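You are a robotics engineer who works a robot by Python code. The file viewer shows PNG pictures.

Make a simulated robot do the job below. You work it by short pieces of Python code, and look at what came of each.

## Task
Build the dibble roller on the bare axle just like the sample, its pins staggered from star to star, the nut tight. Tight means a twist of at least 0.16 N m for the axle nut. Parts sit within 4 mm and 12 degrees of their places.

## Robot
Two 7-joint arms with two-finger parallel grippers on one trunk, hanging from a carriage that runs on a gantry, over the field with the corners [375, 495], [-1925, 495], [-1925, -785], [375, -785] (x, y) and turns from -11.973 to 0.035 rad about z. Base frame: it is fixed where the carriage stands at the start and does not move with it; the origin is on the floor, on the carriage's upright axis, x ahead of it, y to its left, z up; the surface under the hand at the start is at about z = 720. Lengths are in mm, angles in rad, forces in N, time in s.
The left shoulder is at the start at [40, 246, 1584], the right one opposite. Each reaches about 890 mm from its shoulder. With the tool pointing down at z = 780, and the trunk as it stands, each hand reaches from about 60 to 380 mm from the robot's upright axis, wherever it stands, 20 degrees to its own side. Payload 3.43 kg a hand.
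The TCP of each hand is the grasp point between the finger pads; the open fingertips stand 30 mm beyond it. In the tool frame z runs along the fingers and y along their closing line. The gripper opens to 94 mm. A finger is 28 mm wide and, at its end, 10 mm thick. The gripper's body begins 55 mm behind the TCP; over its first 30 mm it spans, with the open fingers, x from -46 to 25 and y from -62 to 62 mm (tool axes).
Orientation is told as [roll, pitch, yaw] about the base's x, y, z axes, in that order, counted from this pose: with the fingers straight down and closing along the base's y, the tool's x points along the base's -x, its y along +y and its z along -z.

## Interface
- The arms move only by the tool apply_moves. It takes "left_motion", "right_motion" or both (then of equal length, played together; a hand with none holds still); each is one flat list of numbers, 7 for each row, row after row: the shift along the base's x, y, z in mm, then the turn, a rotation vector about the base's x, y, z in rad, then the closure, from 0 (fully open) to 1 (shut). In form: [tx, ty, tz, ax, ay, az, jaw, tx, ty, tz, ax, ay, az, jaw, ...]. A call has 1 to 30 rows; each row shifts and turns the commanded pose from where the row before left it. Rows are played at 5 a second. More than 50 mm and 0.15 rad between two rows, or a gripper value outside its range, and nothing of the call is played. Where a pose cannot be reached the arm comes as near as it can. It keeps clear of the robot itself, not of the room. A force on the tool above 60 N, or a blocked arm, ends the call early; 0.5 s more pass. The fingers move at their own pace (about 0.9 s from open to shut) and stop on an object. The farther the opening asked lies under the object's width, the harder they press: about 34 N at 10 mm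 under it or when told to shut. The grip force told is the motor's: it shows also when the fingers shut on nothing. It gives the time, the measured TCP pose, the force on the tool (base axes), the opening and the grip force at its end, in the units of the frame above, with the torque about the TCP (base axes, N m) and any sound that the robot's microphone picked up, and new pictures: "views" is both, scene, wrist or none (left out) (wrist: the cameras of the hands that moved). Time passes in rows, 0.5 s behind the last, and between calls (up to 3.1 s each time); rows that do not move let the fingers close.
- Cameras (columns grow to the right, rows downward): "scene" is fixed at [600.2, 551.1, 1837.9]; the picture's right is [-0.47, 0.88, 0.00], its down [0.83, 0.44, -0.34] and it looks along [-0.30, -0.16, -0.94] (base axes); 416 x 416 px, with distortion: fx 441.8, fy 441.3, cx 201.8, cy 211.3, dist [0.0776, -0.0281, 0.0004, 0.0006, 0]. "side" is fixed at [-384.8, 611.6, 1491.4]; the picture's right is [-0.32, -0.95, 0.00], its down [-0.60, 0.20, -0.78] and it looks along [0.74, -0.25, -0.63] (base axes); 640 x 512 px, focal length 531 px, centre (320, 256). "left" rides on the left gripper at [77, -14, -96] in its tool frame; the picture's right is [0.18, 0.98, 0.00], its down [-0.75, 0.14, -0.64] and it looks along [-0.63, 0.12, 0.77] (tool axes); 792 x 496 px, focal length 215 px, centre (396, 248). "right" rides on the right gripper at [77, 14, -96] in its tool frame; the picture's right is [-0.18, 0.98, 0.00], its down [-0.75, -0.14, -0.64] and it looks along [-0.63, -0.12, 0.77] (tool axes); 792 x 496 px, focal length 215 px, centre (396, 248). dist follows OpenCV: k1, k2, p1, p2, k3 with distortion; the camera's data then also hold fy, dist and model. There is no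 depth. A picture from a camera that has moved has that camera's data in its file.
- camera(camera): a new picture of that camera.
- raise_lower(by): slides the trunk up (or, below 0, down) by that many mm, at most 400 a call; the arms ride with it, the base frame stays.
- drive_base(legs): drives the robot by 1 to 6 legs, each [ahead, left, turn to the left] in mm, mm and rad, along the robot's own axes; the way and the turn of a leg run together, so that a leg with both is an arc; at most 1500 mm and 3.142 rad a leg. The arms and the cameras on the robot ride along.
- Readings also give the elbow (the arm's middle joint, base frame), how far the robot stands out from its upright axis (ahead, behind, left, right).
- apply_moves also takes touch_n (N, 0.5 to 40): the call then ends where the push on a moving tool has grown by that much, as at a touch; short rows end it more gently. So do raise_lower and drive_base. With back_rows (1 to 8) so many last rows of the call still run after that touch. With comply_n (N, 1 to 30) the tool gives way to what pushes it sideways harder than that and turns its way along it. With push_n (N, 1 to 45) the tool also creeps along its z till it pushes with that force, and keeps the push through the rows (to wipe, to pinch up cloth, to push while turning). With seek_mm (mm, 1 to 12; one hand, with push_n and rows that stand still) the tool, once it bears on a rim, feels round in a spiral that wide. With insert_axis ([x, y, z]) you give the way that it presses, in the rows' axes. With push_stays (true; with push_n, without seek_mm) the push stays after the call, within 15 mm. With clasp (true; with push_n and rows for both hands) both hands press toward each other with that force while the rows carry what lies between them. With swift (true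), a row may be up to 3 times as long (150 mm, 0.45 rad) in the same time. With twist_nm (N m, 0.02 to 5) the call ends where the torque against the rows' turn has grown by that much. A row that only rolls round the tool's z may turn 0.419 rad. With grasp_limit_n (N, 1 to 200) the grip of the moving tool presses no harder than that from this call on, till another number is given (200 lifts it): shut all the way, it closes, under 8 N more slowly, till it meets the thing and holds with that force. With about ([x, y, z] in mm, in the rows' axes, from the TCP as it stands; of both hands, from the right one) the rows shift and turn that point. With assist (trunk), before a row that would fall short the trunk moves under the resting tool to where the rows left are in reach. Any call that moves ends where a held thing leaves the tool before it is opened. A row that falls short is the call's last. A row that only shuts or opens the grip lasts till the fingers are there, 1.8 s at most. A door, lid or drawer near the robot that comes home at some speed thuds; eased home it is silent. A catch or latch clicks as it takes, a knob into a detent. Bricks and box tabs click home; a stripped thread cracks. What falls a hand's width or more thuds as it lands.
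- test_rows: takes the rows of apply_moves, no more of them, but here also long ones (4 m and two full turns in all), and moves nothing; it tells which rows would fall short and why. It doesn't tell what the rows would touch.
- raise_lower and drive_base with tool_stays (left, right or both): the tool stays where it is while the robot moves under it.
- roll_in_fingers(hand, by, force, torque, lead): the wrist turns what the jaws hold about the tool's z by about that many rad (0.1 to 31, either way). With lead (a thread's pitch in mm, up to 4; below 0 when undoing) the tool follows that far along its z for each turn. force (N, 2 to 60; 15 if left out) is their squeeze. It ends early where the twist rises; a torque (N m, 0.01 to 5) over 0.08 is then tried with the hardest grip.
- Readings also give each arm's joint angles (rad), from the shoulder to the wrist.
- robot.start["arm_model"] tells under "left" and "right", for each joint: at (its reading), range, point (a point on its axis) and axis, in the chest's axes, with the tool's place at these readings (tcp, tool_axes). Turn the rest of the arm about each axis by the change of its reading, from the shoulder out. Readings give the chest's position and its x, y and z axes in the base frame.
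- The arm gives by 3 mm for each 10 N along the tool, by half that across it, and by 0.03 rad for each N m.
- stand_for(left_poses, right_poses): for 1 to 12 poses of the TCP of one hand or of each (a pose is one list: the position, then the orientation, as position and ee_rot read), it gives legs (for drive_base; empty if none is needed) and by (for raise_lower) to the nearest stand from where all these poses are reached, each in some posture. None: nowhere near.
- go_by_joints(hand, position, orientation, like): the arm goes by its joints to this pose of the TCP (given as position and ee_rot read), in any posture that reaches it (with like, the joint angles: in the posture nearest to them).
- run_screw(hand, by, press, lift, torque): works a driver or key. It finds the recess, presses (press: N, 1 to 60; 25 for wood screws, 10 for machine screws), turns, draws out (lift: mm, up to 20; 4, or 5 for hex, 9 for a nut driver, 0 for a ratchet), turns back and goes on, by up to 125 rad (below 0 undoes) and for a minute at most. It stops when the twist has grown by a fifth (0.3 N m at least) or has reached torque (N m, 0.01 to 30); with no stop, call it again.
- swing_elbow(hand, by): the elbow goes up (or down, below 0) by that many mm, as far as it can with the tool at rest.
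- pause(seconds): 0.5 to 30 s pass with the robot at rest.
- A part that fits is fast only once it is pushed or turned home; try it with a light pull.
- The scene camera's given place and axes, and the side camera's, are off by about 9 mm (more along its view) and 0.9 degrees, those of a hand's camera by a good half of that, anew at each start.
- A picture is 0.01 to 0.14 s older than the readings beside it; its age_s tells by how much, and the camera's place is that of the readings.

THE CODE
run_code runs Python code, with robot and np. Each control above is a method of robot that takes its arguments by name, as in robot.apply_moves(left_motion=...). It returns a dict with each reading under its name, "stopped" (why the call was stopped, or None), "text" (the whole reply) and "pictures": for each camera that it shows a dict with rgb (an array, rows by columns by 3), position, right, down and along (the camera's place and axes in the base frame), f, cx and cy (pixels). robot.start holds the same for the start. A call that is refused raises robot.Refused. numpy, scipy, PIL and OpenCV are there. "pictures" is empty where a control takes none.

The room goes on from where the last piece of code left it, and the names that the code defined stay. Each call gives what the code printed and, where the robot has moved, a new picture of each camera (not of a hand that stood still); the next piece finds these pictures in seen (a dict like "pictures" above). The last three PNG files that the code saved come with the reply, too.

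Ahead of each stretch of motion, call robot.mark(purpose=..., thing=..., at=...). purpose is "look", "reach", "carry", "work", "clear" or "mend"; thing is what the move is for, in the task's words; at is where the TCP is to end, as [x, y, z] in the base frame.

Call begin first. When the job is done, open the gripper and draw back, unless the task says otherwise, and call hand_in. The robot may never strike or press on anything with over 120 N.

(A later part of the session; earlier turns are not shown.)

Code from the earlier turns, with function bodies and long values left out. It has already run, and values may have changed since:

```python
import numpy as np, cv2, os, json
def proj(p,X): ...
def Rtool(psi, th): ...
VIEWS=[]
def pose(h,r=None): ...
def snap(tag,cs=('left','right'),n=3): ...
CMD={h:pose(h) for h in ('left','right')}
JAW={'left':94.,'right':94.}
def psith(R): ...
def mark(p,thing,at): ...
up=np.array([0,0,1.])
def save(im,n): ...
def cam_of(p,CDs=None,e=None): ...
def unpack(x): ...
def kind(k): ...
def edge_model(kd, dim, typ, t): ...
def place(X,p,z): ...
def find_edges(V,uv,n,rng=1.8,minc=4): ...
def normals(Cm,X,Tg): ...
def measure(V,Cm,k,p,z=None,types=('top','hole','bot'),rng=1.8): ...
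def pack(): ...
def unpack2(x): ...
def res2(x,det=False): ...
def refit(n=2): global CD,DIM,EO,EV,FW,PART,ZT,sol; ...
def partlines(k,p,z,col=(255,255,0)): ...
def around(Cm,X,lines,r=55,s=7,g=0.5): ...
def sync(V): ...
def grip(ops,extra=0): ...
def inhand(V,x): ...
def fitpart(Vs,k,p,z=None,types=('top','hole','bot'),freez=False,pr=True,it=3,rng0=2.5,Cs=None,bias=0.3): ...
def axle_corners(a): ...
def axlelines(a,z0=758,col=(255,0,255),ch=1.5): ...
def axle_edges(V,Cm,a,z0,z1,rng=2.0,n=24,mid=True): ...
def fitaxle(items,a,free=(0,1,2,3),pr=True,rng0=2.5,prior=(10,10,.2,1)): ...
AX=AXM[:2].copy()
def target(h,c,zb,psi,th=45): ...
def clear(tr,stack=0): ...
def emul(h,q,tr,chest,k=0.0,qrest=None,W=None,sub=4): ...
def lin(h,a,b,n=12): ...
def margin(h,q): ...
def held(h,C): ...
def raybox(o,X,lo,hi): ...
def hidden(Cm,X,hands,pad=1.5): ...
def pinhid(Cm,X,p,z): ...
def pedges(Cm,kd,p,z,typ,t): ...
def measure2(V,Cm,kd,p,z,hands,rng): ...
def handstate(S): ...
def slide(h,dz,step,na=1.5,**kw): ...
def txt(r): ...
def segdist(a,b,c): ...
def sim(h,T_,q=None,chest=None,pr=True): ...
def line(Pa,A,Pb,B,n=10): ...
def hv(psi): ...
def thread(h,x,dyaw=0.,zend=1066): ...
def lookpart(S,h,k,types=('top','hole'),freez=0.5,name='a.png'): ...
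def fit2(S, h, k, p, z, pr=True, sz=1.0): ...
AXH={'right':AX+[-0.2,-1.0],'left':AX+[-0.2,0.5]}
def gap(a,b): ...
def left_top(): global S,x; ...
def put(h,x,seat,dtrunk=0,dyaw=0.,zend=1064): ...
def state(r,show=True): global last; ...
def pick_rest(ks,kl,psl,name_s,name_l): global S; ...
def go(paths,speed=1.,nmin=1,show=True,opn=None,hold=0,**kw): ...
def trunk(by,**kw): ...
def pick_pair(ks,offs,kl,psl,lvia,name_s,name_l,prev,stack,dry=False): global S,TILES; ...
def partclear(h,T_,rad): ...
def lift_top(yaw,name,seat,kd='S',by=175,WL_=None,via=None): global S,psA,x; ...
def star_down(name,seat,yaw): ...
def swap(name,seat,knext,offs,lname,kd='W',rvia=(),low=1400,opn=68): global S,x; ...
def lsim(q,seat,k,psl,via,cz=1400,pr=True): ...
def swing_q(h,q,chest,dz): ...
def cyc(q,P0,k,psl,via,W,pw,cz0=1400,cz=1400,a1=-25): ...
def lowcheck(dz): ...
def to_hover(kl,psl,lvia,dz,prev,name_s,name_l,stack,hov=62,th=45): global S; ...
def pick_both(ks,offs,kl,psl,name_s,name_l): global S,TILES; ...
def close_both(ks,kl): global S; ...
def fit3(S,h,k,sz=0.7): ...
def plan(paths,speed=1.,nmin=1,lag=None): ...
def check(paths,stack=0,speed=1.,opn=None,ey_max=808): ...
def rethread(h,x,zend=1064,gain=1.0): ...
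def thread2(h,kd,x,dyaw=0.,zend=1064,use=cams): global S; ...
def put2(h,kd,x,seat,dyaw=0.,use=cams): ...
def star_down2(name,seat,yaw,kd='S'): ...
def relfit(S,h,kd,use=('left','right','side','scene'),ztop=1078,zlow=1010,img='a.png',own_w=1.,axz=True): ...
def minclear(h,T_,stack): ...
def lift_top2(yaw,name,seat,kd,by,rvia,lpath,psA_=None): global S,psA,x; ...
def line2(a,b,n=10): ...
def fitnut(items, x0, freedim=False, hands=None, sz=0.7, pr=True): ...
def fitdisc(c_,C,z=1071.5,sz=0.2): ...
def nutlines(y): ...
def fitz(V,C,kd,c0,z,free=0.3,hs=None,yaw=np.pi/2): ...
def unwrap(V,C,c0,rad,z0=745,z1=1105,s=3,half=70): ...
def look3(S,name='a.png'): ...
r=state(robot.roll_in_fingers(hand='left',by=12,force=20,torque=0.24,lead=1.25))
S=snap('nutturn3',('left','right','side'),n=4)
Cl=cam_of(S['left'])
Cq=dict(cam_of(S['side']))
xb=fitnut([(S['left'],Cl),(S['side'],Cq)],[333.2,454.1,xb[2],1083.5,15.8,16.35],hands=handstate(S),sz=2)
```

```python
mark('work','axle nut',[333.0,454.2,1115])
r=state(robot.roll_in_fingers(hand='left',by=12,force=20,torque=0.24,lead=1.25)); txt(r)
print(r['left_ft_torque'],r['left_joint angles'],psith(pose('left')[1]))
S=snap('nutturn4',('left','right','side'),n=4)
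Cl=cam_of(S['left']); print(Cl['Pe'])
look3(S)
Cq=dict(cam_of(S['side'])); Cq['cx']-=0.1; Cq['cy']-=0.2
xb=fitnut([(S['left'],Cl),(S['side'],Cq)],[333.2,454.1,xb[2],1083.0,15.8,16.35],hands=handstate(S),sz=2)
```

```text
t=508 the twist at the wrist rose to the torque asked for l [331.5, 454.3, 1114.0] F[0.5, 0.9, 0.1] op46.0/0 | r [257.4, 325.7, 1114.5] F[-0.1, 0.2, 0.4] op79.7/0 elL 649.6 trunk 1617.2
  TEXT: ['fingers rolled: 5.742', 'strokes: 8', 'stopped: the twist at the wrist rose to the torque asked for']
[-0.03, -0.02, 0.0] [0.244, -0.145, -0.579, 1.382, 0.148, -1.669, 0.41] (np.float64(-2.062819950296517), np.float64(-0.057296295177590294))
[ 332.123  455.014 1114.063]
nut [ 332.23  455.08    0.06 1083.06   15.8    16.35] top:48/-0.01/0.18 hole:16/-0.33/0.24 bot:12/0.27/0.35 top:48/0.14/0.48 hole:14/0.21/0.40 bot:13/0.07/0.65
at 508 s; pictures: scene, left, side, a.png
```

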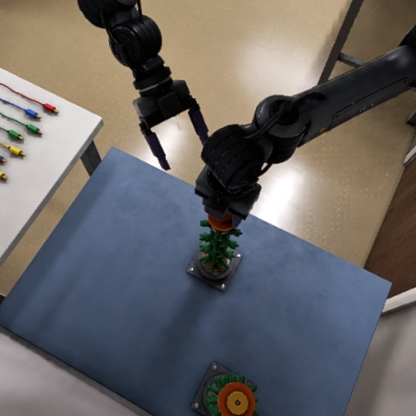

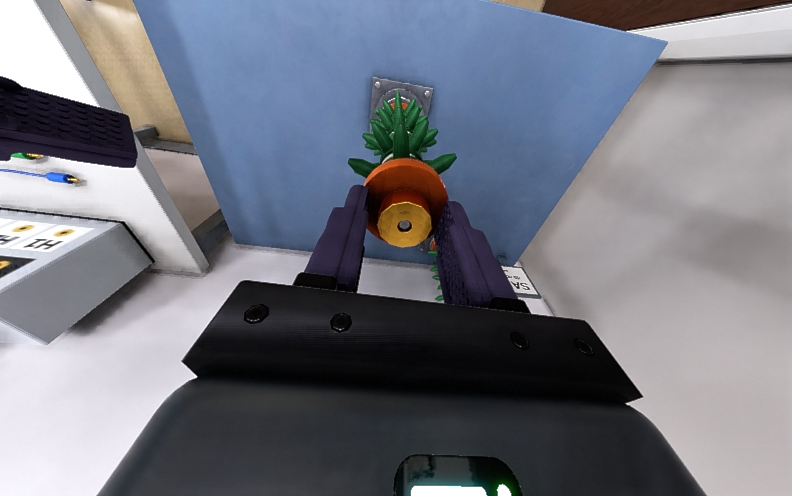

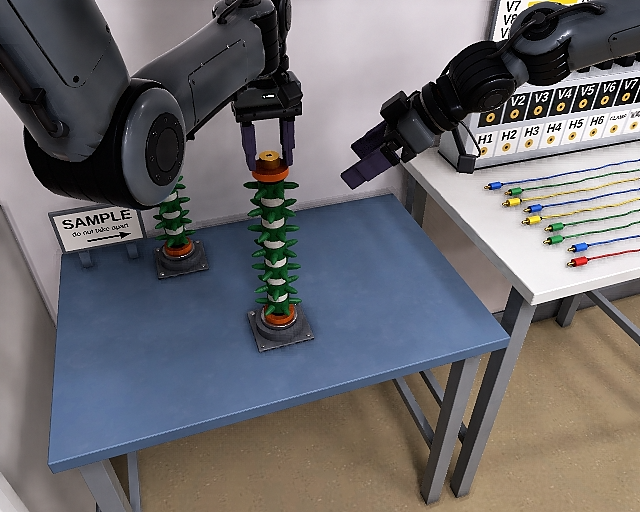

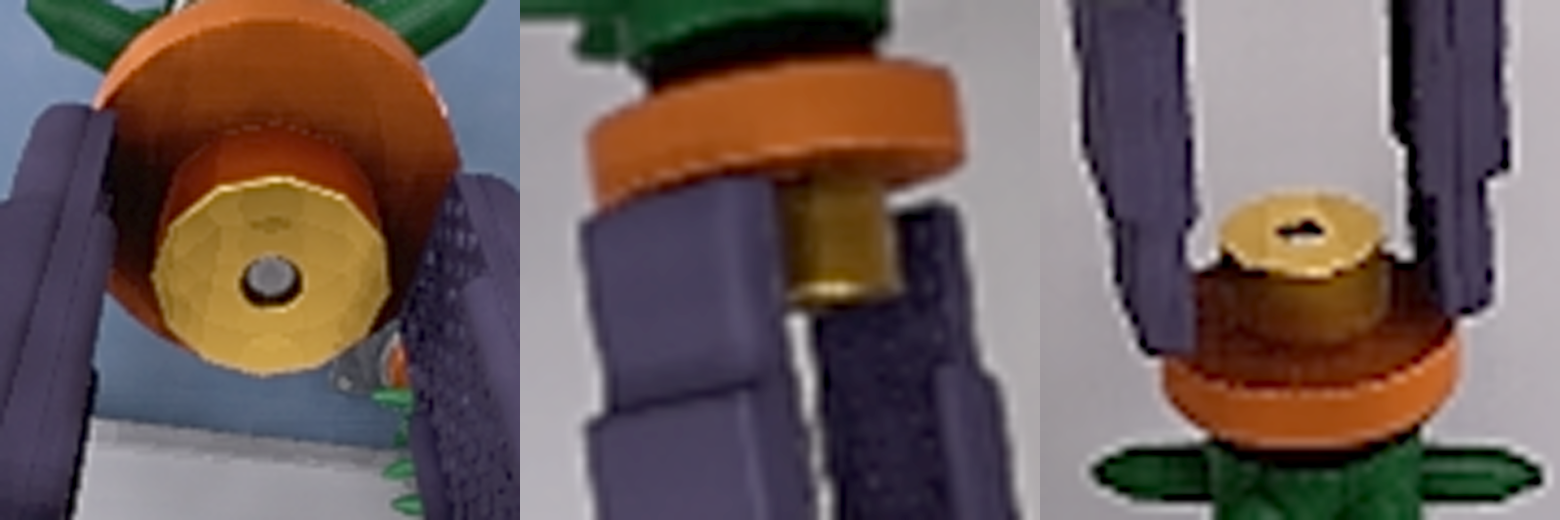

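```python
idx=[i for i,v in enumerate(VIEWS) if v['cam']=='side' and v['tag'].startswith('nut')]
print([(i,VIEWS[i]['tag']) for i in idx])
T_=[cv2.resize(VIEWS[i]['rgb'][140:360,235:325].astype(np.uint8),None,fx=4,fy=4,interpolation=cv2.INTER_CUBIC) for i in idx[-5:]]
save(np.hstack(T_),'a.png')
idx=[i for i,v in enumerate(VIEWS) if v['cam']=='right' and v['tag'].startswith('nut')]
T_=[cv2.resize((255*(VIEWS[i]['rgb'][0:260,335:450]/255.)**0.7).astype(np.uint8),None,fx=3.3,fy=3.3,interpolation=cv2.INTER_CUBIC) for i in idx[-4:]]
save(np.hstack(T_),'b.png')
print(r['text'])
```

```text
[(201, 'nutover'), (206, 'nuton'), (209, 'nuton2'), (212, 'nutturn1'), (215, 'nutturn2'), (218, 'nutturn3'), (221, 'nutturn4')]
clock: 508.0
left_position: [331.5, 454.3, 1114.0]
left_ee_rot: [0.003, 0.001, -0.036]
left_ft_force: [0.5, 0.9, 0.1]
left_mean force: [-0.27, 0.01, 0.28]
left_ft_torque: [-0.03, -0.02, 0.0]
left_opening: 46.0
left_finger_force: 0.1
left_joint angles: [0.244, -0.145, -0.579, 1.382, 0.148, -1.669, 0.41]
left_elbow: [30.6, 649.6, 1302.0]
right_position: [257.4, 325.7, 1114.5]
right_ee_rot: [0.007, -0.835, 1.034]
right_ft_force: [-0.1, 0.2, 0.4]
right_mean force: [-0.07, 0.0, 0.04]
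right_ft_torque: [0.01, -0.01, 0.01]
right_opening: 79.7
right_finger_force: 0.1
right_joint angles: [0.169, 0.944, -0.949, 1.89, -0.367, -0.208, 0.637]
right_elbow: [-23.9, -38.9, 1402.5]
trunk travel left (down, up): [-770.0, 11.0]
robot x, y, heading: [-116.5, 464.6, 0.004]
stands out: [503.0, 94.0, 311.0, 588.0]
chest position: [-120.2, 467.2, 1617.2]
chest axes: [[1.0, 0.0, 0.0], [0.0, 1.0, 0.0], [0.0, 0.0, 1.0]]
stops so far: 1
fingers rolled: 5.742
strokes: 8
stopped: the twist at the wrist rose to the torque asked for
at 508 s; pictures: a.png, b.png
```

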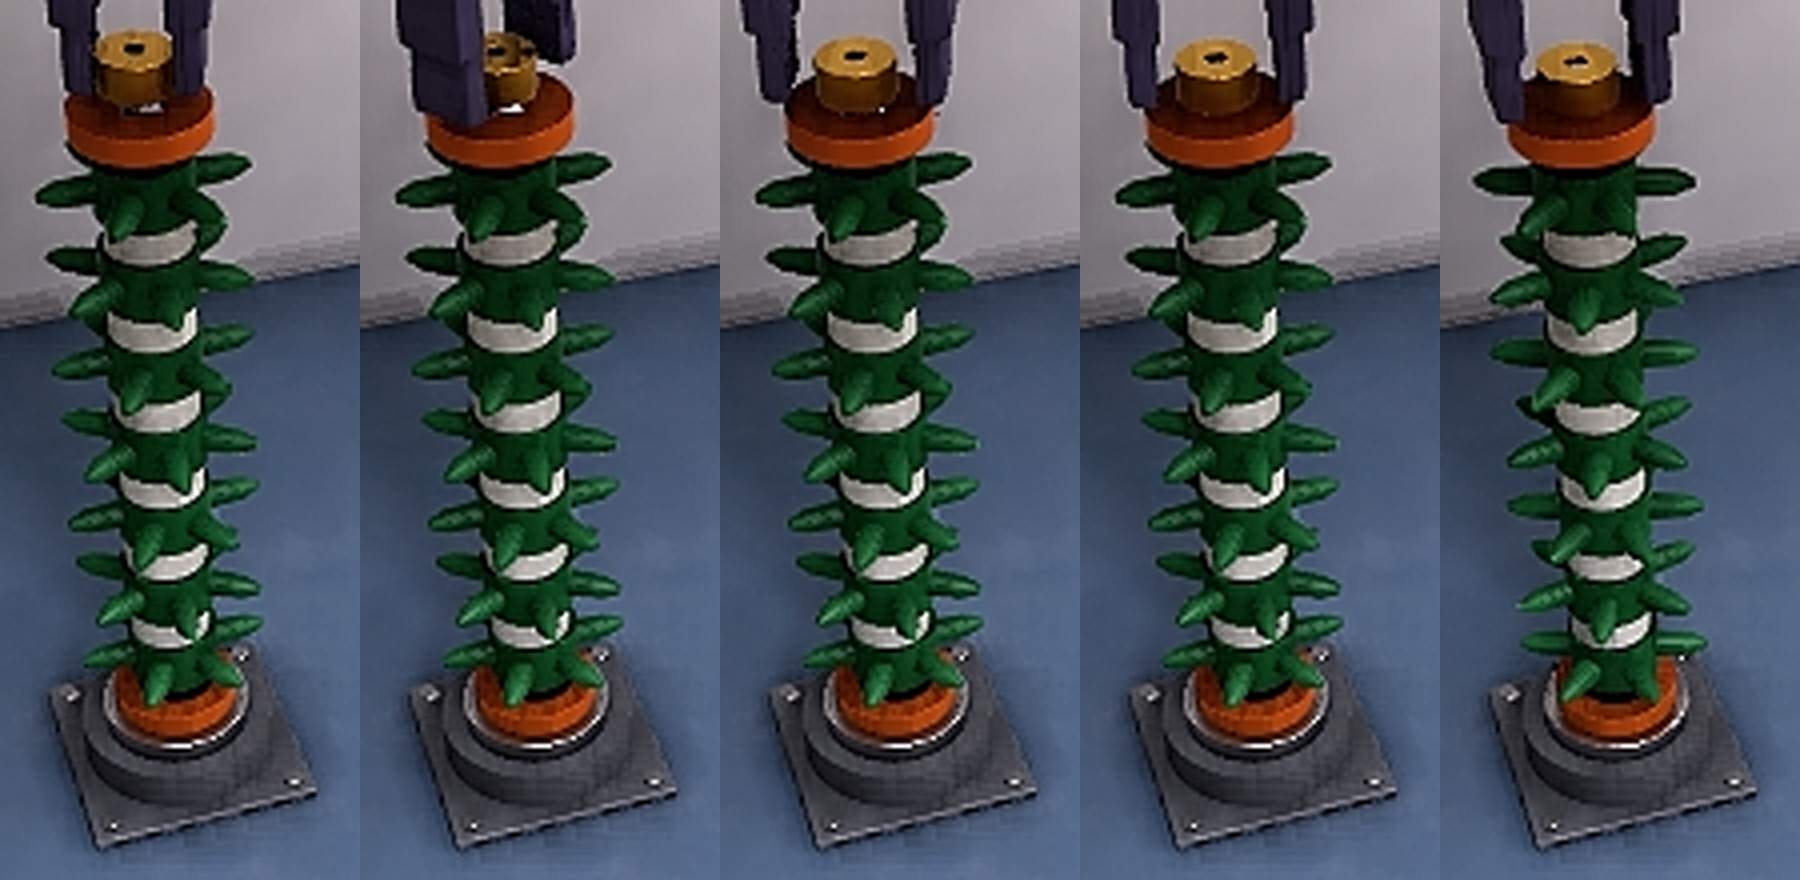

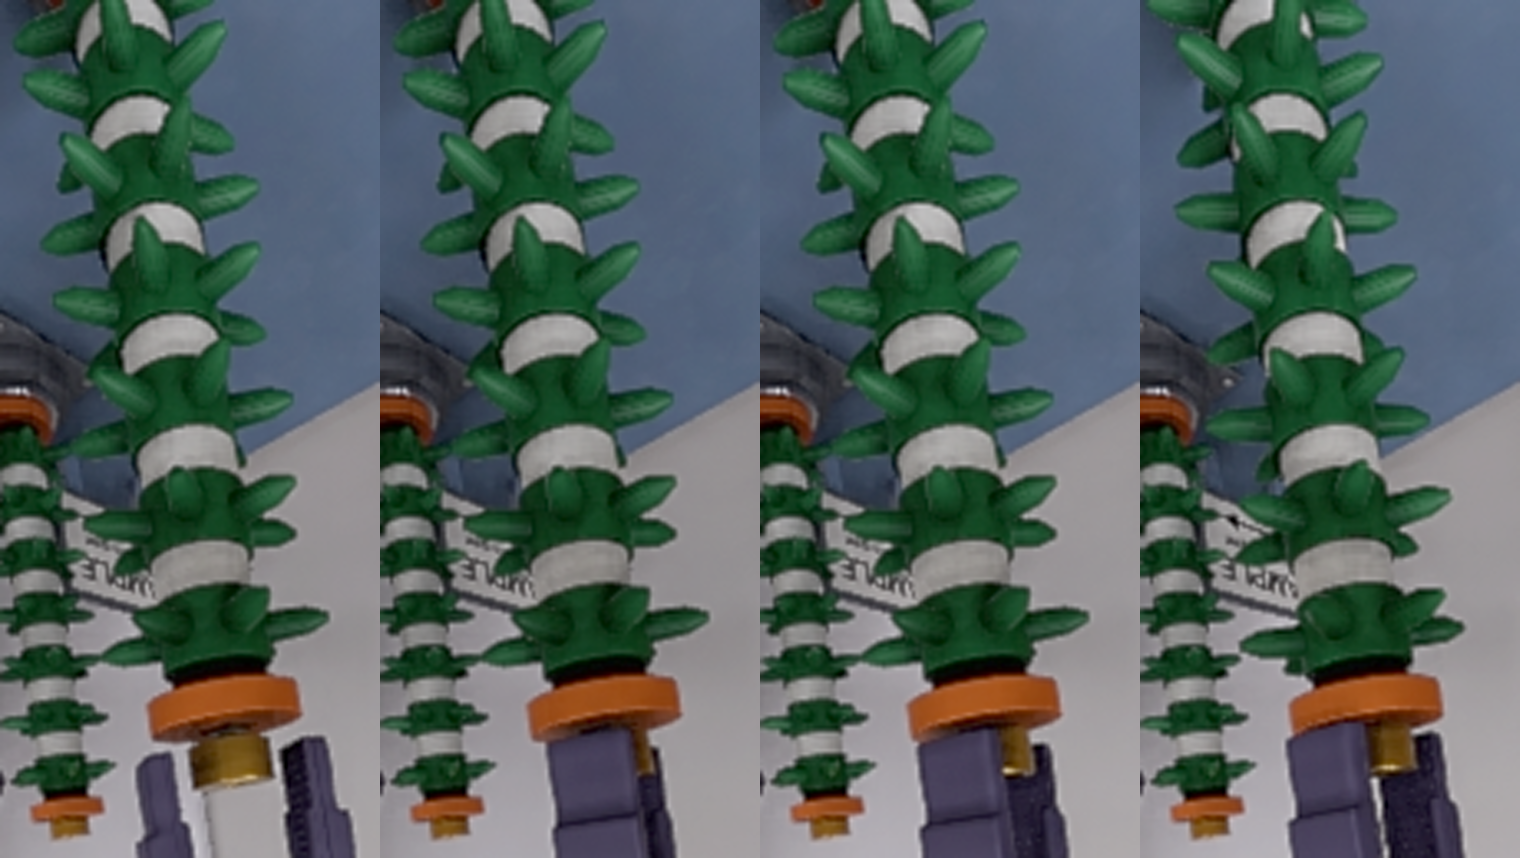

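```python
def greenmask(V):
    a=V['rgb'].astype(float); return np.clip(((a[...,1]-np.maximum(a[...,0],a[...,2]))/(a.sum(2)/3+15)-0.02)/0.3,0,1)
def render(C,c0,yaws,zs,box,ss=4,tip=45.,rb=5.2):
    u0,v0,u1,v1=box; im=np.zeros(((v1-v0)*ss,(u1-u0)*ss),np.uint8); t=np.linspace(0,2*np.pi,12,endpoint=False); tt=np.linspace(0,2*np.pi,32,endpoint=False)
    def fill(X,val=255):
        uv=(proj(C,X)-[u0,v0])*ss-.5; cv2.fillConvexPoly(im,cv2.convexHull(np.round(uv*8).astype(np.int32)),val,cv2.LINE_8,3)
    for y,z in zip(yaws,zs):
        for k in range(6):
            a=np.radians(y+60*k); e=np.array([np.cos(a),np.sin(a),0]); n=np.array([-np.sin(a),np.cos(a),0])
            fill(np.vstack([np.r_[c0,z]+e*r_+rr*(np.cos(t)[:,None]*n+np.sin(t)[:,None]*up) for r_,rr in((21,rb),(tip-11,rb*.92),(tip,1.6))]))
    pins=im.copy(); im[:]=0
    fill(np.vstack([np.c_[c0[0]+24*np.cos(tt),c0[1]+24*np.sin(tt),0*tt+z] for z in(750,1075)]))
    rs=lambda m:cv2.resize(m,None,fx=1/ss,fy=1/ss,interpolation=cv2.INTER_AREA)/255.
    return rs(pins),rs(im)<0.01
from scipy.optimize import minimize
def fitroller(V,box,y0,C=None,c0=AX):
    C=C or cam_of(V); G=greenmask(V)[box[1]:box[3],box[0]:box[2]]
    def cost(p):
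        m,w=render(C,c0+p[3:5]*0,p[0]+np.array([30,0]*3+[30]),p[1]-p[2]*np.arange(6,-1,-1),box,tip=p[3],rb=p[4]); return ((m-G)**2*w).sum()
    best=min(((cost(np.r_[y,1046,42.6,45,5.2]),y) for y in np.arange(y0-30,y0+30,3.)))
    p0=np.r_[best[1],1046,42.6,45,5.2]; s=minimize(cost,p0,method='Nelder-Mead',options=dict(initial_simplex=np.vstack([p0,p0+np.diag([2,1.5,.3,1.5,.5])]),xatol=.05,fatol=.01,maxfev=250))
    print(V['cam'],V['tag'],'yaw, top pin z, pitch, tip r, pin r',s.x.round(1),round(s.fun,1)); return s.x
for i in (218,221): fitroller(VIEWS[i],(240,170,310,325),0)
for i in (217,220): 
    print(VIEWS[i]['cam']); fitroller(VIEWS[i],(335,0,445,205),0)
```

```text
side nutturn3 yaw, top pin z, pitch, tip r, pin r [  -0.2 1046.    42.5   43.6    5.7] 57.5
side nutturn4 yaw, top pin z, pitch, tip r, pin r [ -18.9 1045.5   42.6   43.6    5.8] 47.7
right
right nutturn3 yaw, top pin z, pitch, tip r, pin r [  -0.6 1046.3   42.5   43.7    5.6] 1095.2
right
right nutturn4 yaw, top pin z, pitch, tip r, pin r [ -18.8 1046.1   42.6   43.9    5.4] 1210.3
at 508 s; pictures: none, as the robot has not moved
```

```python
S=snap('prehold',('left','right'),n=1); sync(S); JAW['right']=80.; JAW['left']=46.
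def rollerpts(yaw,skip=()):
    L=[]; t=np.linspace(0,2*np.pi,8,endpoint=False); tt=np.linspace(0,2*np.pi,40,endpoint=False)
    for i in range(7):
        z=1046-42.55*(6-i)
        if i in skip: continue
        for k in range(6):
            a=np.radians(yaw+(30 if i%2==0 else 0)+60*k); e=np.array([np.cos(a),np.sin(a),0]); n=np.array([-np.sin(a),np.cos(a),0])
            for r_,rr in((26,5.7),(33,5.3),(39,3.5),(44,1.6)): L.append(np.r_[AX,z]+e*r_+rr*(np.cos(t)[:,None]*n+np.sin(t)[:,None]*up))
    for z in np.arange(760,1066,6): L.append(np.c_[AX[0]+21*np.cos(tt),AX[1]+21*np.sin(tt),0*tt+z])
    for z in (1068,1074,1081): L.append(np.c_[AX[0]+29*np.cos(tt),AX[1]+29*np.sin(tt),0*tt+z])
    return np.vstack(L)
def boxdist(X,P_,R,op):
    Y=(X-P_)@R; o=op/2; out={}
    def bd(lo,hi,Y=Y): return np.linalg.norm(np.maximum(np.maximum(np.array(lo)-Y,Y-np.array(hi)),0),axis=1).min()
    Ya=Y.copy(); Ya[:,1]=abs(Ya[:,1])
    return bd([-14,o,-55],[14,o+16,31],Ya),bd([-46,-62,-85],[25,62,-55]),bd([-50,-62,-190],[100,62,-80])
for th in (70,75,80,85):
    ps=41.; Pg=np.r_[AXH['right'],1003.5]; tz=Rtool(ps,th)[:,2]; Pg=Pg-tz*1
    paths={'right':[(Pg-tz*135+up*5,ps,th,94),(Pg-tz*70,ps,th,94),(Pg,ps,th,94)]}
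    m,e,tr=plan(paths,0.8); print('th',th,len(tr['right']))
    q,mg,ey=sim('right',[CMD['right']]+tr['right']+[(Pg,Rtool(ps+a,th),82) for a in (5,10,15,19)])
    X=rollerpts(-19); print('  roller',np.array([boxdist(X,*a) for a in tr['right']]).min(0).round(1),'closed, others',np.round(boxdist(rollerpts(-19,(5,)),Pg,Rtool(ps,th),76),1),'hands',round(min(gap((*CMD['left'],46),b) for b in tr['right'])), robot.test_rows(**m)['text'][:150])
```

```text
th 70 10
  sim right margin 0.63 err 0.0 elbow y -36..146  forearm-axle 126 white 301 end q [ 0.32  0.37 -1.12  1.02 -0.11  0.39  0.4 ] [  35.  126. 1312.]
  roller [ 7.5  5.5 30.5] closed, others [16.4  5.5 30.5] hands 19 every row is in reach
th 75 11
  sim right margin 0.63 err 0.0 elbow y -36..157  forearm-axle 131 white 288 end q [ 0.32  0.33 -1.12  0.94 -0.06  0.53  0.4 ] [  36.  137. 1309.]
  roller [ 7.5  8.1 33.1] closed, others [16.4  8.1 33.1] hands 26 every row is in reach
th 80 11
  sim right margin 0.62 err 0.0 elbow y -36..171  forearm-axle 134 white 270 end q [ 0.32  0.29 -1.13  0.83 -0.02  0.67  0.4 ] [  38.  152. 1306.]
  roller [ 7.5 11.1 36.1] closed, others [16.4 11.1 36.1] hands 33 every row is in reach
th 85 12
  sim right margin 0.57 err 0.0 elbow y -37..188  forearm-axle 136 white 251 end q [ 0.33  0.23 -1.12  0.7   0.02  0.83  0.41] [  42.  173. 1303.]
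  roller [ 7.5 12.8 37.8] closed, others [16.4 14.3 39.3] hands 40 every row is in reach
at 508 s; pictures: scene, side
```

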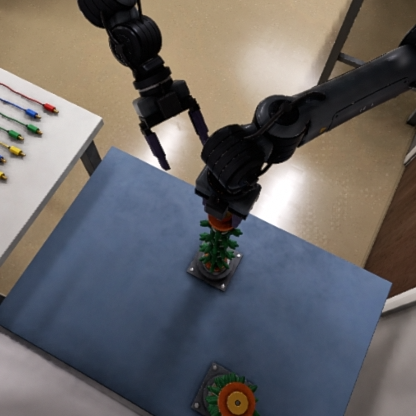

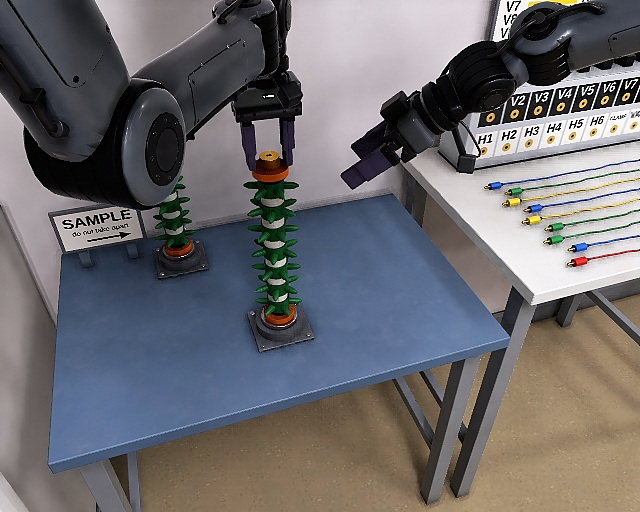

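```python
ps=41.; th=80.; tz=Rtool(ps,th)[:,2]; Pg=np.r_[AX,1003.5]-tz*1
paths={'right':[(Pg-tz*135+up*5,ps,th,94),(Pg-tz*70,ps,th,94),(Pg,ps,th,94)]}
mark('reach','dibble roller (hold it against the nut\'s twist)',Pg)
r=go(paths,speed=0.7)
S=snap('hold0',('right','side'),n=3); print(cam_of(S['right'])['Pe'],Pg,psith(cam_of(S['right'])['Re']))
save(cv2.resize((255*(S['right']['rgb'][90:300,270:530]/255.)**0.7).astype(np.uint8),None,fx=4,fy=4,interpolation=cv2.INTER_CUBIC),'a.png')
save(cv2.resize((255*(S['side']['rgb'][110:280,220:380]/255.)**0.7).astype(np.uint8),None,fx=5,fy=5,interpolation=cv2.INTER_CUBIC),'b.png')
```

```text
t=511  l [331.5, 454.3, 1114.0] F[-0.4, -0.7, 0.3] op46.0/0 | r [333.0, 452.4, 1004.1] F[-1.1, -0.1, -0.1] op93.0/0 elL 649.6 trunk 1617.2
[ 332.513  452.817 1004.706] [ 332.662  453.453 1003.674] (np.float64(41.069683152240685), np.float64(80.02578606511658))
at 511 s; pictures: scene, right, side, a.png, b.png
```

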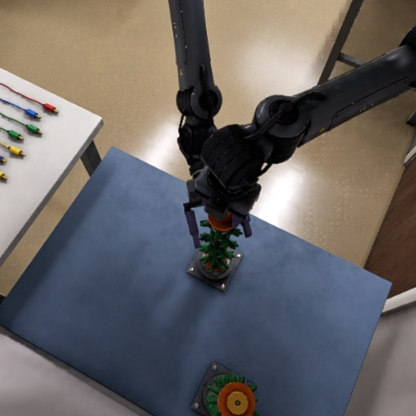

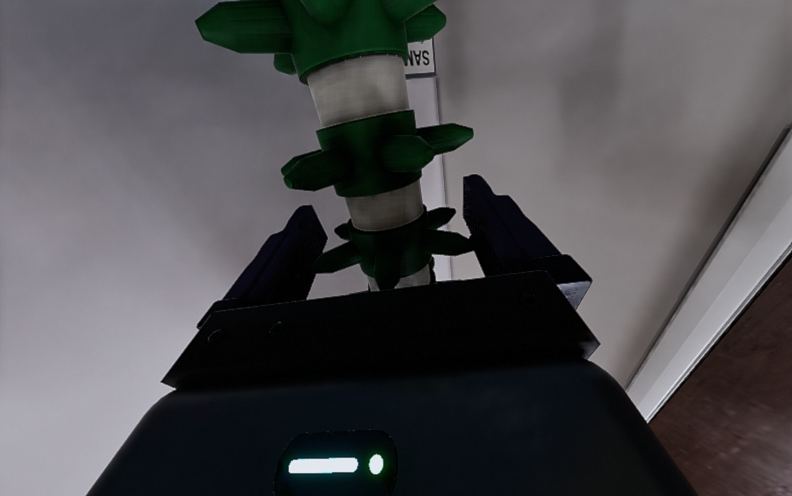

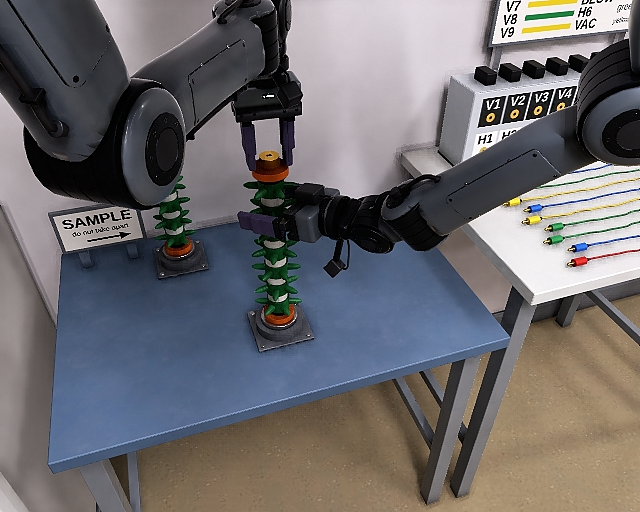

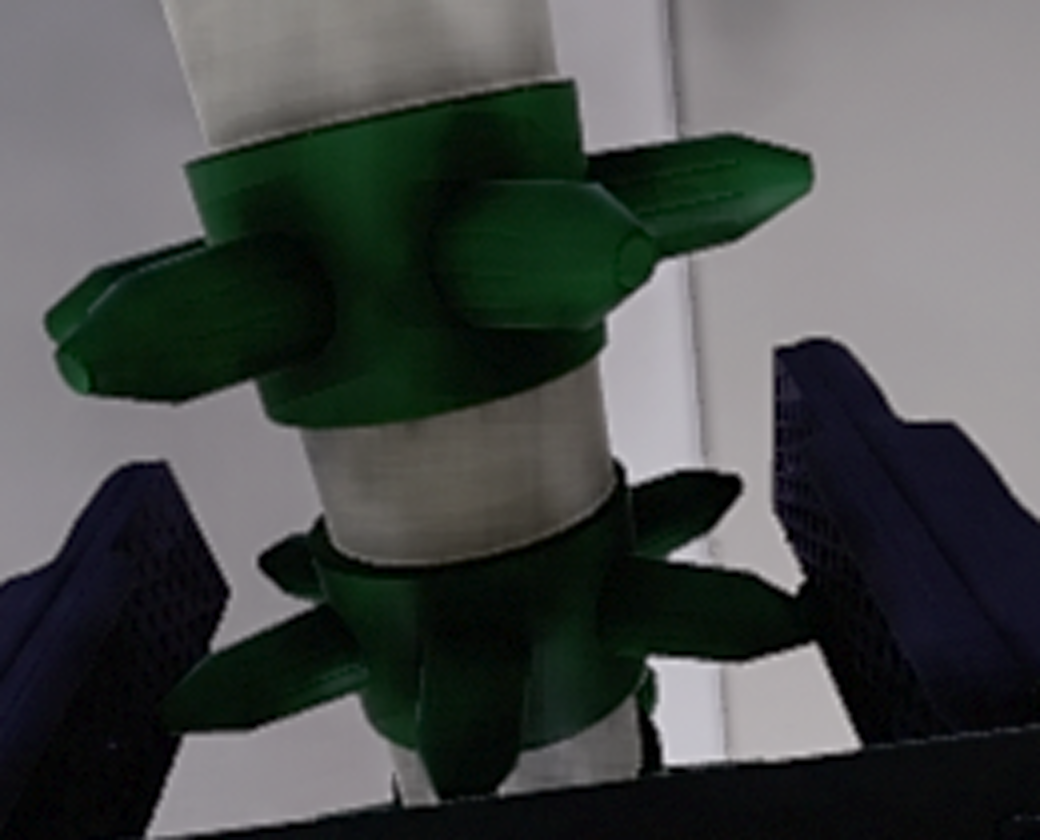

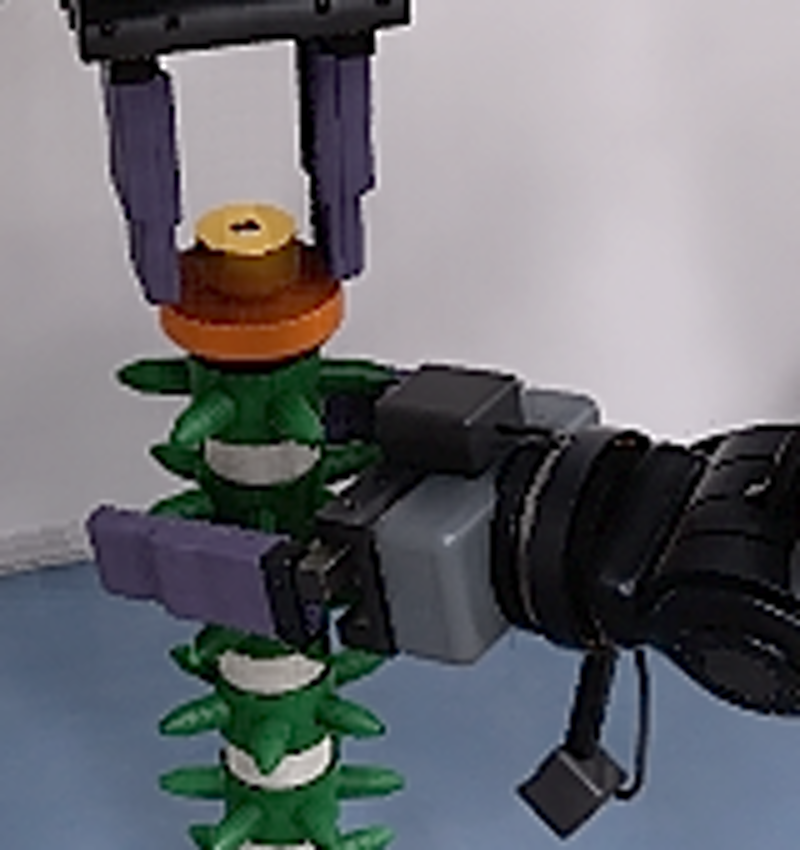

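```python
mark('work','dibble roller (hold it and turn it back as the sample stands)',Pg)
cR=1-66/94
r=state(robot.apply_moves(right_motion=[0,0,0,0,0,0,cR]*2,grasp_limit_n=22)); txt(r); JAW['right']=66.
print(r['right_ft_torque'],r.get('right_mean force'))
```

```text
t=512  l [331.3, 454.5, 1114.0] F[0.3, 0.9, -0.2] op46.0/0 | r [332.5, 454.0, 1003.6] F[-1.9, 2.6, 0.6] op77.4/20 elL 649.6 trunk 1617.2
[-0.06, 0.0, -0.03] [-0.53, 0.58, 0.12]
at 512 s; pictures: scene, right, side
```

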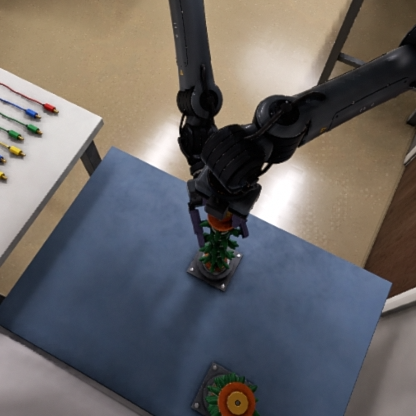

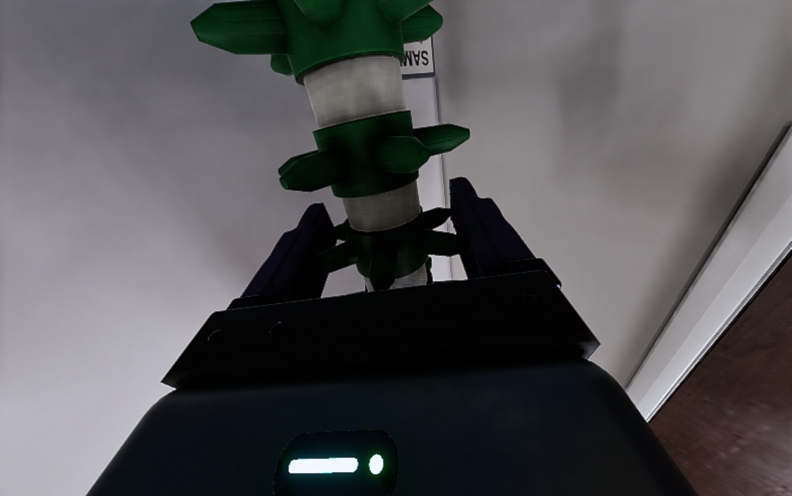

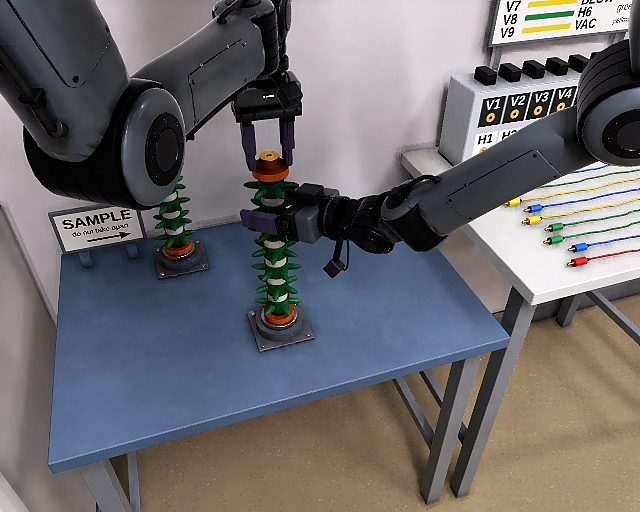

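```python
w=np.array([0.5,1,1,1,1,1,0.5]); w=w/w.sum()*np.radians(20.5)
rows=[[0,0,0,0,0,float(a),cR] for a in w]
r=state(robot.apply_moves(right_motion=[float(v) for v in np.ravel(rows)],about=[0.74,0.65,0.],twist_nm=0.7)); txt(r)
print(r['right_ft_torque'],psith(pose('right')[1]))
S=snap('hold1',('left','right','side'),n=3)
p=fitroller(S['side'],(240,240,310,325),0)
Cl=cam_of(S['left']); Cq=dict(cam_of(S['side'])); Cq['cx']-=0.1; Cq['cy']-=0.2
for y0 in (0.06+0.33-np.pi/6,):
    xb=fitnut([(S['left'],Cl),(S['side'],Cq)],[332.6,454.6,y0,1083.0,15.8,16.35],hands=handstate(S),sz=2)
print(Cl['Pe'],psith(Cl['Re']))
look3(S)
```

```text
t=515  l [331.1, 454.4, 1113.9] F[0.4, 1.0, -0.1] op46.0/0 | r [332.4, 453.9, 1003.7] F[-2.7, 2.1, 1.6] op77.4/20 elL 649.6 trunk 1617.2
[-0.04, -0.06, -0.4] (np.float64(60.435698670635915), np.float64(79.98576240614995))
side hold1 yaw, top pin z, pitch, tip r, pin r [  -6.3 1046.3   42.7   43.4    5.8] 30.7
nut [ 332.41  454.28   -0.21 1083.13   15.8    16.34] top:48/0.09/0.21 hole:16/-0.27/0.18 bot:15/0.38/0.42 top:47/0.14/0.44 hole:15/0.07/0.40 bot:11/0.17/0.88
[ 331.719  455.115 1113.92 ] (np.float64(-2.1619519451147977), np.float64(-0.1454368160067252))
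at 515 s; pictures: scene, right, side, a.png
```

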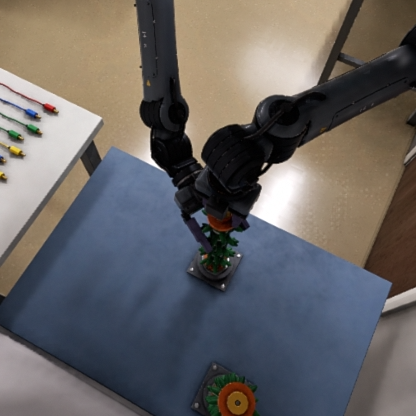

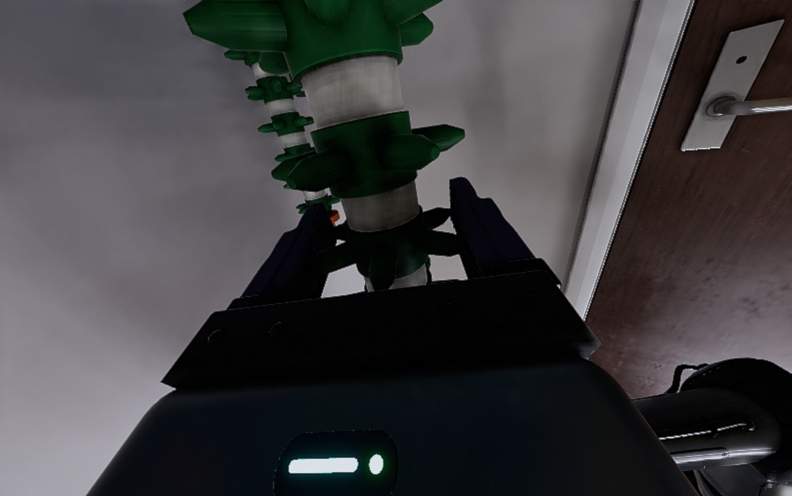

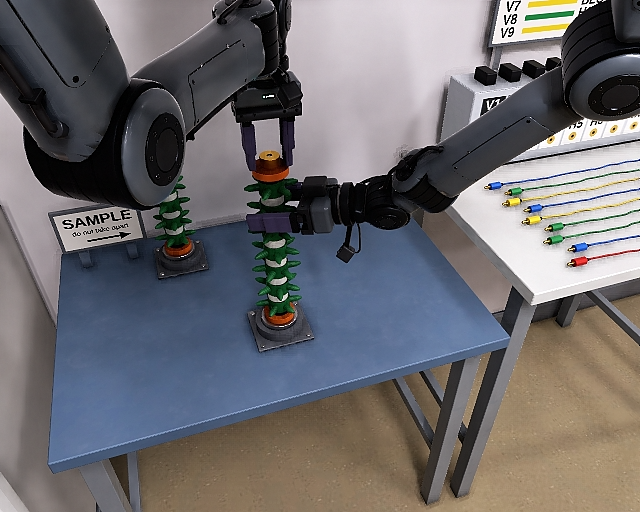

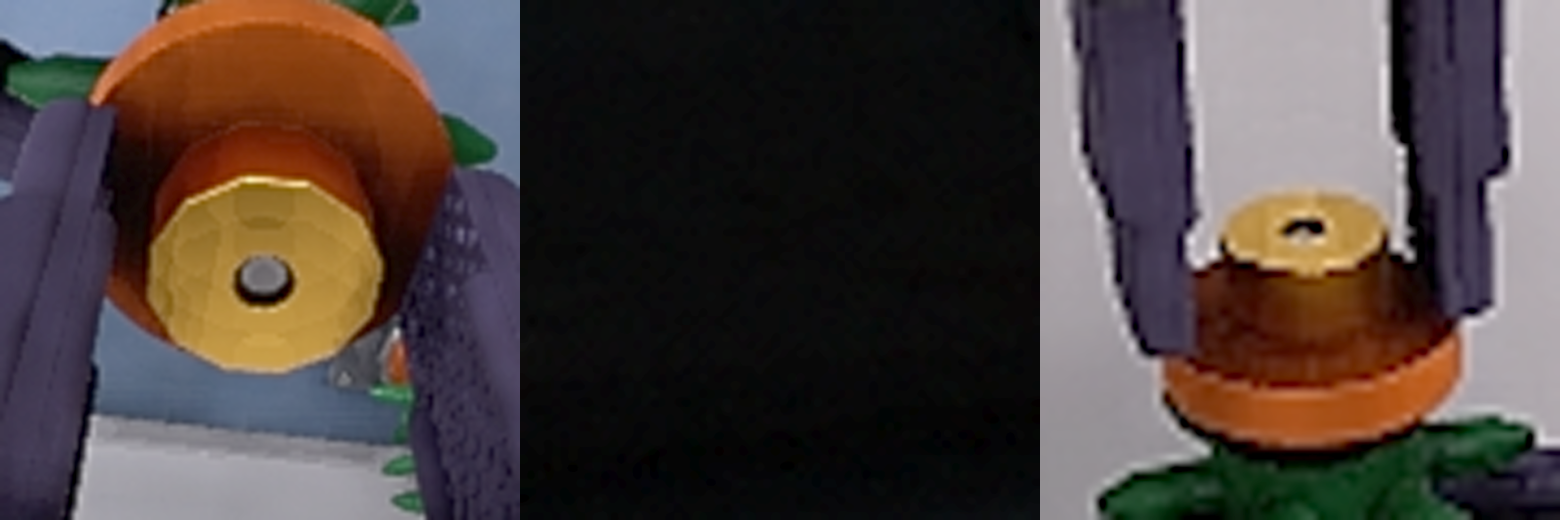

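```python
mark('work','axle nut',[332.2,453.8,1115])
cO=1-46/94; cL=1-20/94
w=np.array([.25,.5,.25])
rl=[[0.7*a,-0.8*a,1.0*a,0,0,np.radians(5)*a,cO] for a in w]+[[0,0,0,0,0,0,cL]]*2
rr=[[0,0,0,0,0,-np.radians(5.5)*a,cR] for a in w]+[[0,0,0,0,0,0,cR]]*2
r=state(robot.apply_moves(left_motion=[float(v) for v in np.ravel(rl)],right_motion=[float(v) for v in np.ravel(rr)],grasp_limit_n=22)); txt(r); JAW['left']=20.
print('L',r['left_ft_torque'],psith(pose('left')[1]),'R',r['right_ft_torque'],psith(pose('right')[1]))
S=snap('chk0',('left','side'),n=3)
p=fitroller(S['side'],(240,240,310,325),0)
Cl=cam_of(S['left']); Cq=dict(cam_of(S['side'])); Cq['cx']-=0.1; Cq['cy']-=0.2
xb0=fitnut([(S['left'],Cl),(S['side'],Cq)],[332.6,454.4,-0.21,1083.0,15.8,16.35],hands=handstate(S),sz=2); print(Cl['Pe'],psith(Cl['Re']))
```

```text
t=517  l [332.7, 452.8, 1114.9] F[0.2, 0.5, 0.6] op30.6/20 | r [332.6, 453.5, 1003.6] F[-1.7, 0.7, 0.7] op77.4/20 elL 647.2 trunk 1617.2
L [0.02, 0.0, -0.01] (np.float64(2.692672454531578), np.float64(-0.2291833472313221)) R [-0.03, 0.0, -0.01] (np.float64(56.02232718764743), np.float64(80.04333461427846))
side chk0 yaw, top pin z, pitch, tip r, pin r [  -6.5 1046.2   42.7   43.6    5.6] 34.7
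nut [ 332.59  453.53   -0.21 1082.84   15.8    16.35] top:41/0.00/0.40 hole:16/-0.11/0.54 bot:16/0.35/0.63 top:38/0.07/0.38 hole:14/0.18/0.37 bot:13/0.39/0.58
[ 333.215  453.491 1115.078] (np.float64(2.670912284787713), np.float64(-0.1961295051935744))
at 517 s; pictures: scene, right, left, side
```

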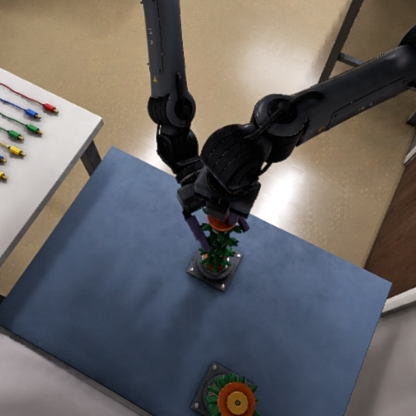

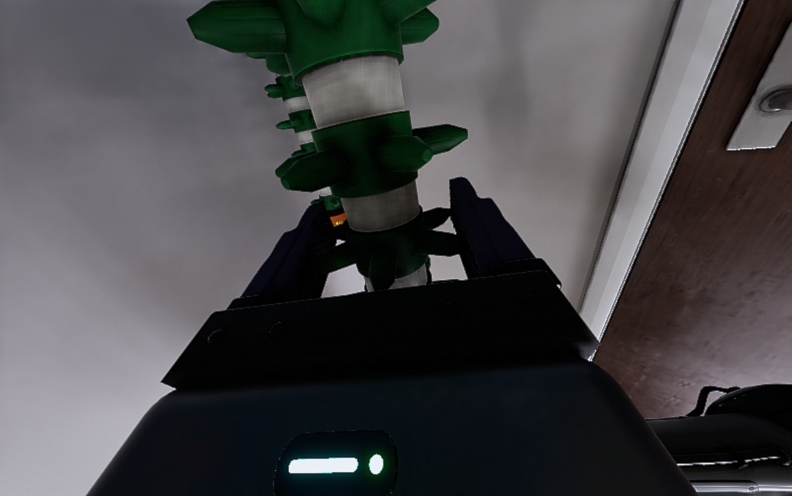

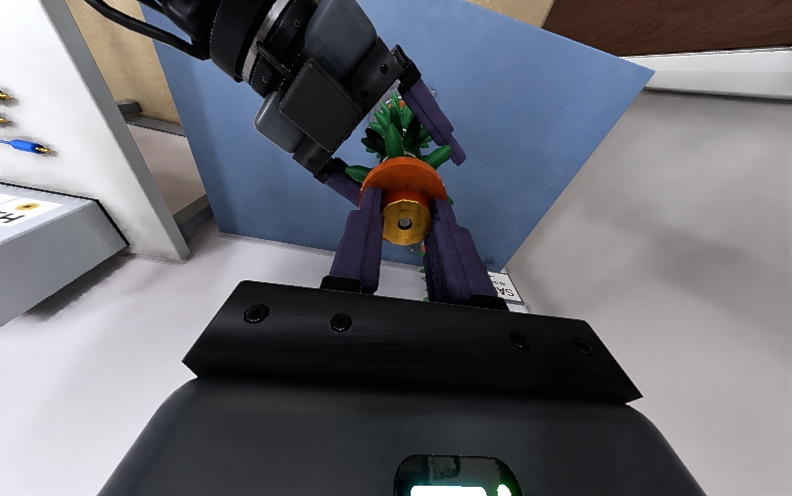

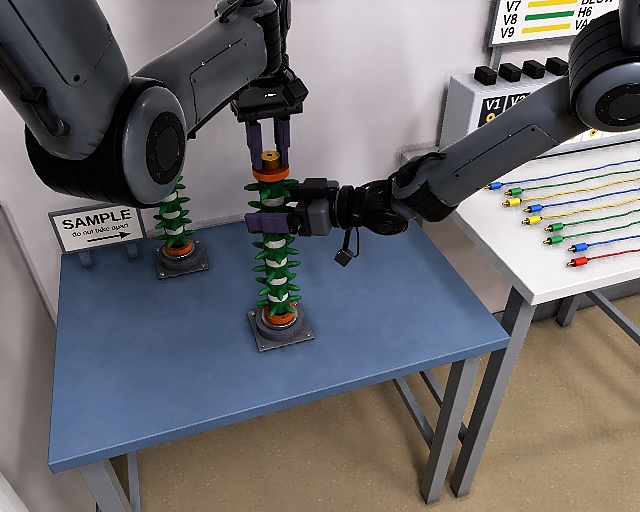

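```python
rows=[[0,0,0,0,0,-0.007,cL]]*22
r=state(robot.apply_moves(left_motion=[float(v) for v in np.ravel(rows)],twist_nm=0.22)); txt(r)
print('L',r['left_ft_torque'],psith(pose('left')[1]),'R',r['right_ft_torque'],psith(pose('right')[1]))
S=snap('chk1',('left','side'),n=3)
p=fitroller(S['side'],(240,240,310,325),0)
Cl=cam_of(S['left']); Cq=dict(cam_of(S['side'])); Cq['cx']-=0.1; Cq['cy']-=0.2
xb1=fitnut([(S['left'],Cl),(S['side'],Cq)],[332.6,453.8,-0.23,1083.0,15.8,16.35],hands=handstate(S),sz=2); print(Cl['Pe'],psith(Cl['Re']),'nut turned deg',np.degrees(xb1[2]-xb0[2]))
```

```text
t=518 stopped in row 4 (left hand): the torque grew by the amount asked; the commanded pose is now the measured one l [332.7, 452.9, 1114.9] F[-0.1, 0.7, 0.0] op30.6/19 | r [332.7, 453.6, 1003.6] F[-1.0, 0.4, 0.6] op77.4/19 elL 647.2 trunk 1617.2
  TEXT: ['stopped in row 4 (left hand): the torque grew by the amount asked; the commanded pose is now the measured one']
L [0.04, -0.03, -0.04] (np.float64(2.6351474919768463), np.float64(-0.2291840347701337)) R [0.02, -0.03, 0.03] (np.float64(56.02577859117424), np.float64(80.0428120155454))
side chk1 yaw, top pin z, pitch, tip r, pin r [  -6.7 1046.    42.6   43.2    5.7] 33.5
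nut [ 332.44  453.38   -0.24 1082.8    15.8    16.35] top:39/0.05/0.32 hole:16/-0.06/0.52 bot:13/0.23/0.65 top:38/0.10/0.31 hole:12/0.29/0.38 bot:14/0.44/0.64
[ 333.154  453.351 1114.862] (np.float64(2.5605849363043953), np.float64(-0.22733096300866085)) nut turned deg -1.5669676190774986
at 518 s; pictures: scene, side
```

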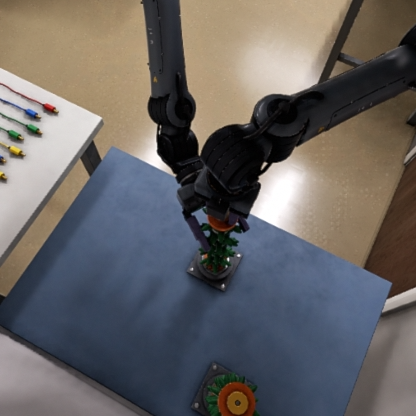

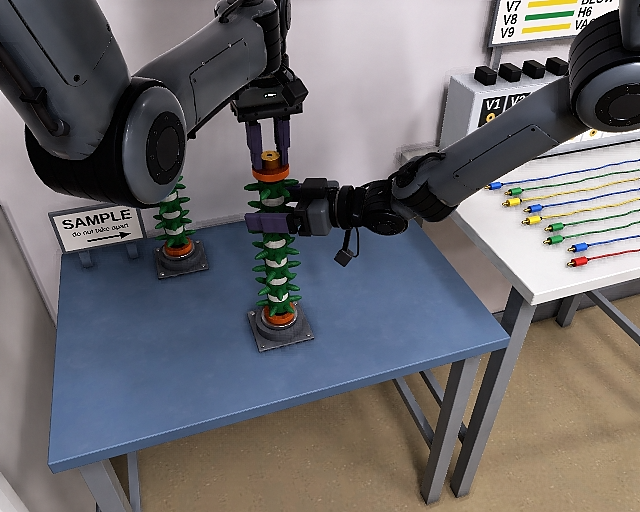

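```python
S=snap('preclear',('left','right'),n=1); sync(S)
PR=CMD['right'][0].copy(); PL=CMD['left'][0].copy(); pr,tr_=psith(CMD['right'][1]); pl,_=psith(CMD['left'][1]); tz=CMD['right'][1][:,2]
paths={'right':[(PR-tz*70,pr,tr_,94),(PR-tz*130,pr,tr_,94),(PR-tz*190+up*20,pr,65,94)],
       'left':[(PL+up*45,pl,0,70),(PL+up*75+[-5,25,0],pl,0,80),(np.array([290,600,1200.]),-15,0,80)]}
LAG={}
J=dict(JAW); JAW.update({'left':70,'right':94}); m,e,tr=plan(paths,0.8); JAW.update(J)
X=rollerpts(-5)
print(len(tr['left']),'right-roller',np.array([boxdist(X,*a) for a in tr['right']]).min(0).round(1),'hands',[round(gap(a,b)) for a,b in zip(tr['left'],tr['right'])])
for h in tr: sim(h,[CMD[h]]+tr[h])
print([a[0].round() for a in tr['left']]); print(robot.test_rows(**m)['text'][:200])
```

```text
8 right-roller [ 7.4 18.9 43.9] hands [37, 70, 117, 141, 163, 196, 225, 235]
  sim right margin 0.71 err 0.0 elbow y -24..145  forearm-axle 142 white 233 end q [-0.01  0.89 -0.99  1.62 -0.01  0.28  0.47] [ -66.  -25. 1383.]
  sim left margin 0.04 err 0.0 elbow y 647..707  forearm-axle 1000 white 586 end q [ 0.03  0.01 -0.32  1.94  0.05 -1.96  0.01] [ -40.  707. 1279.]
[array([ 333.,  453., 1123.]), array([ 333.,  456., 1149.]), array([ 329.,  471., 1179.]), array([ 320.,  502., 1188.]), array([ 310.,  535., 1193.]), array([ 300.,  567., 1197.]), array([ 293.,  592., 1199.]), array([ 290.,  600., 1200.])]
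left hand would fall short: row 6, 7, 8 (row 6: the arm would meet the robot's body; short by 23.0 mm and 0.052 rad; another posture of the arm reaches the last pose; with assist the robot looks for a
at 518 s; pictures: scene, side
```

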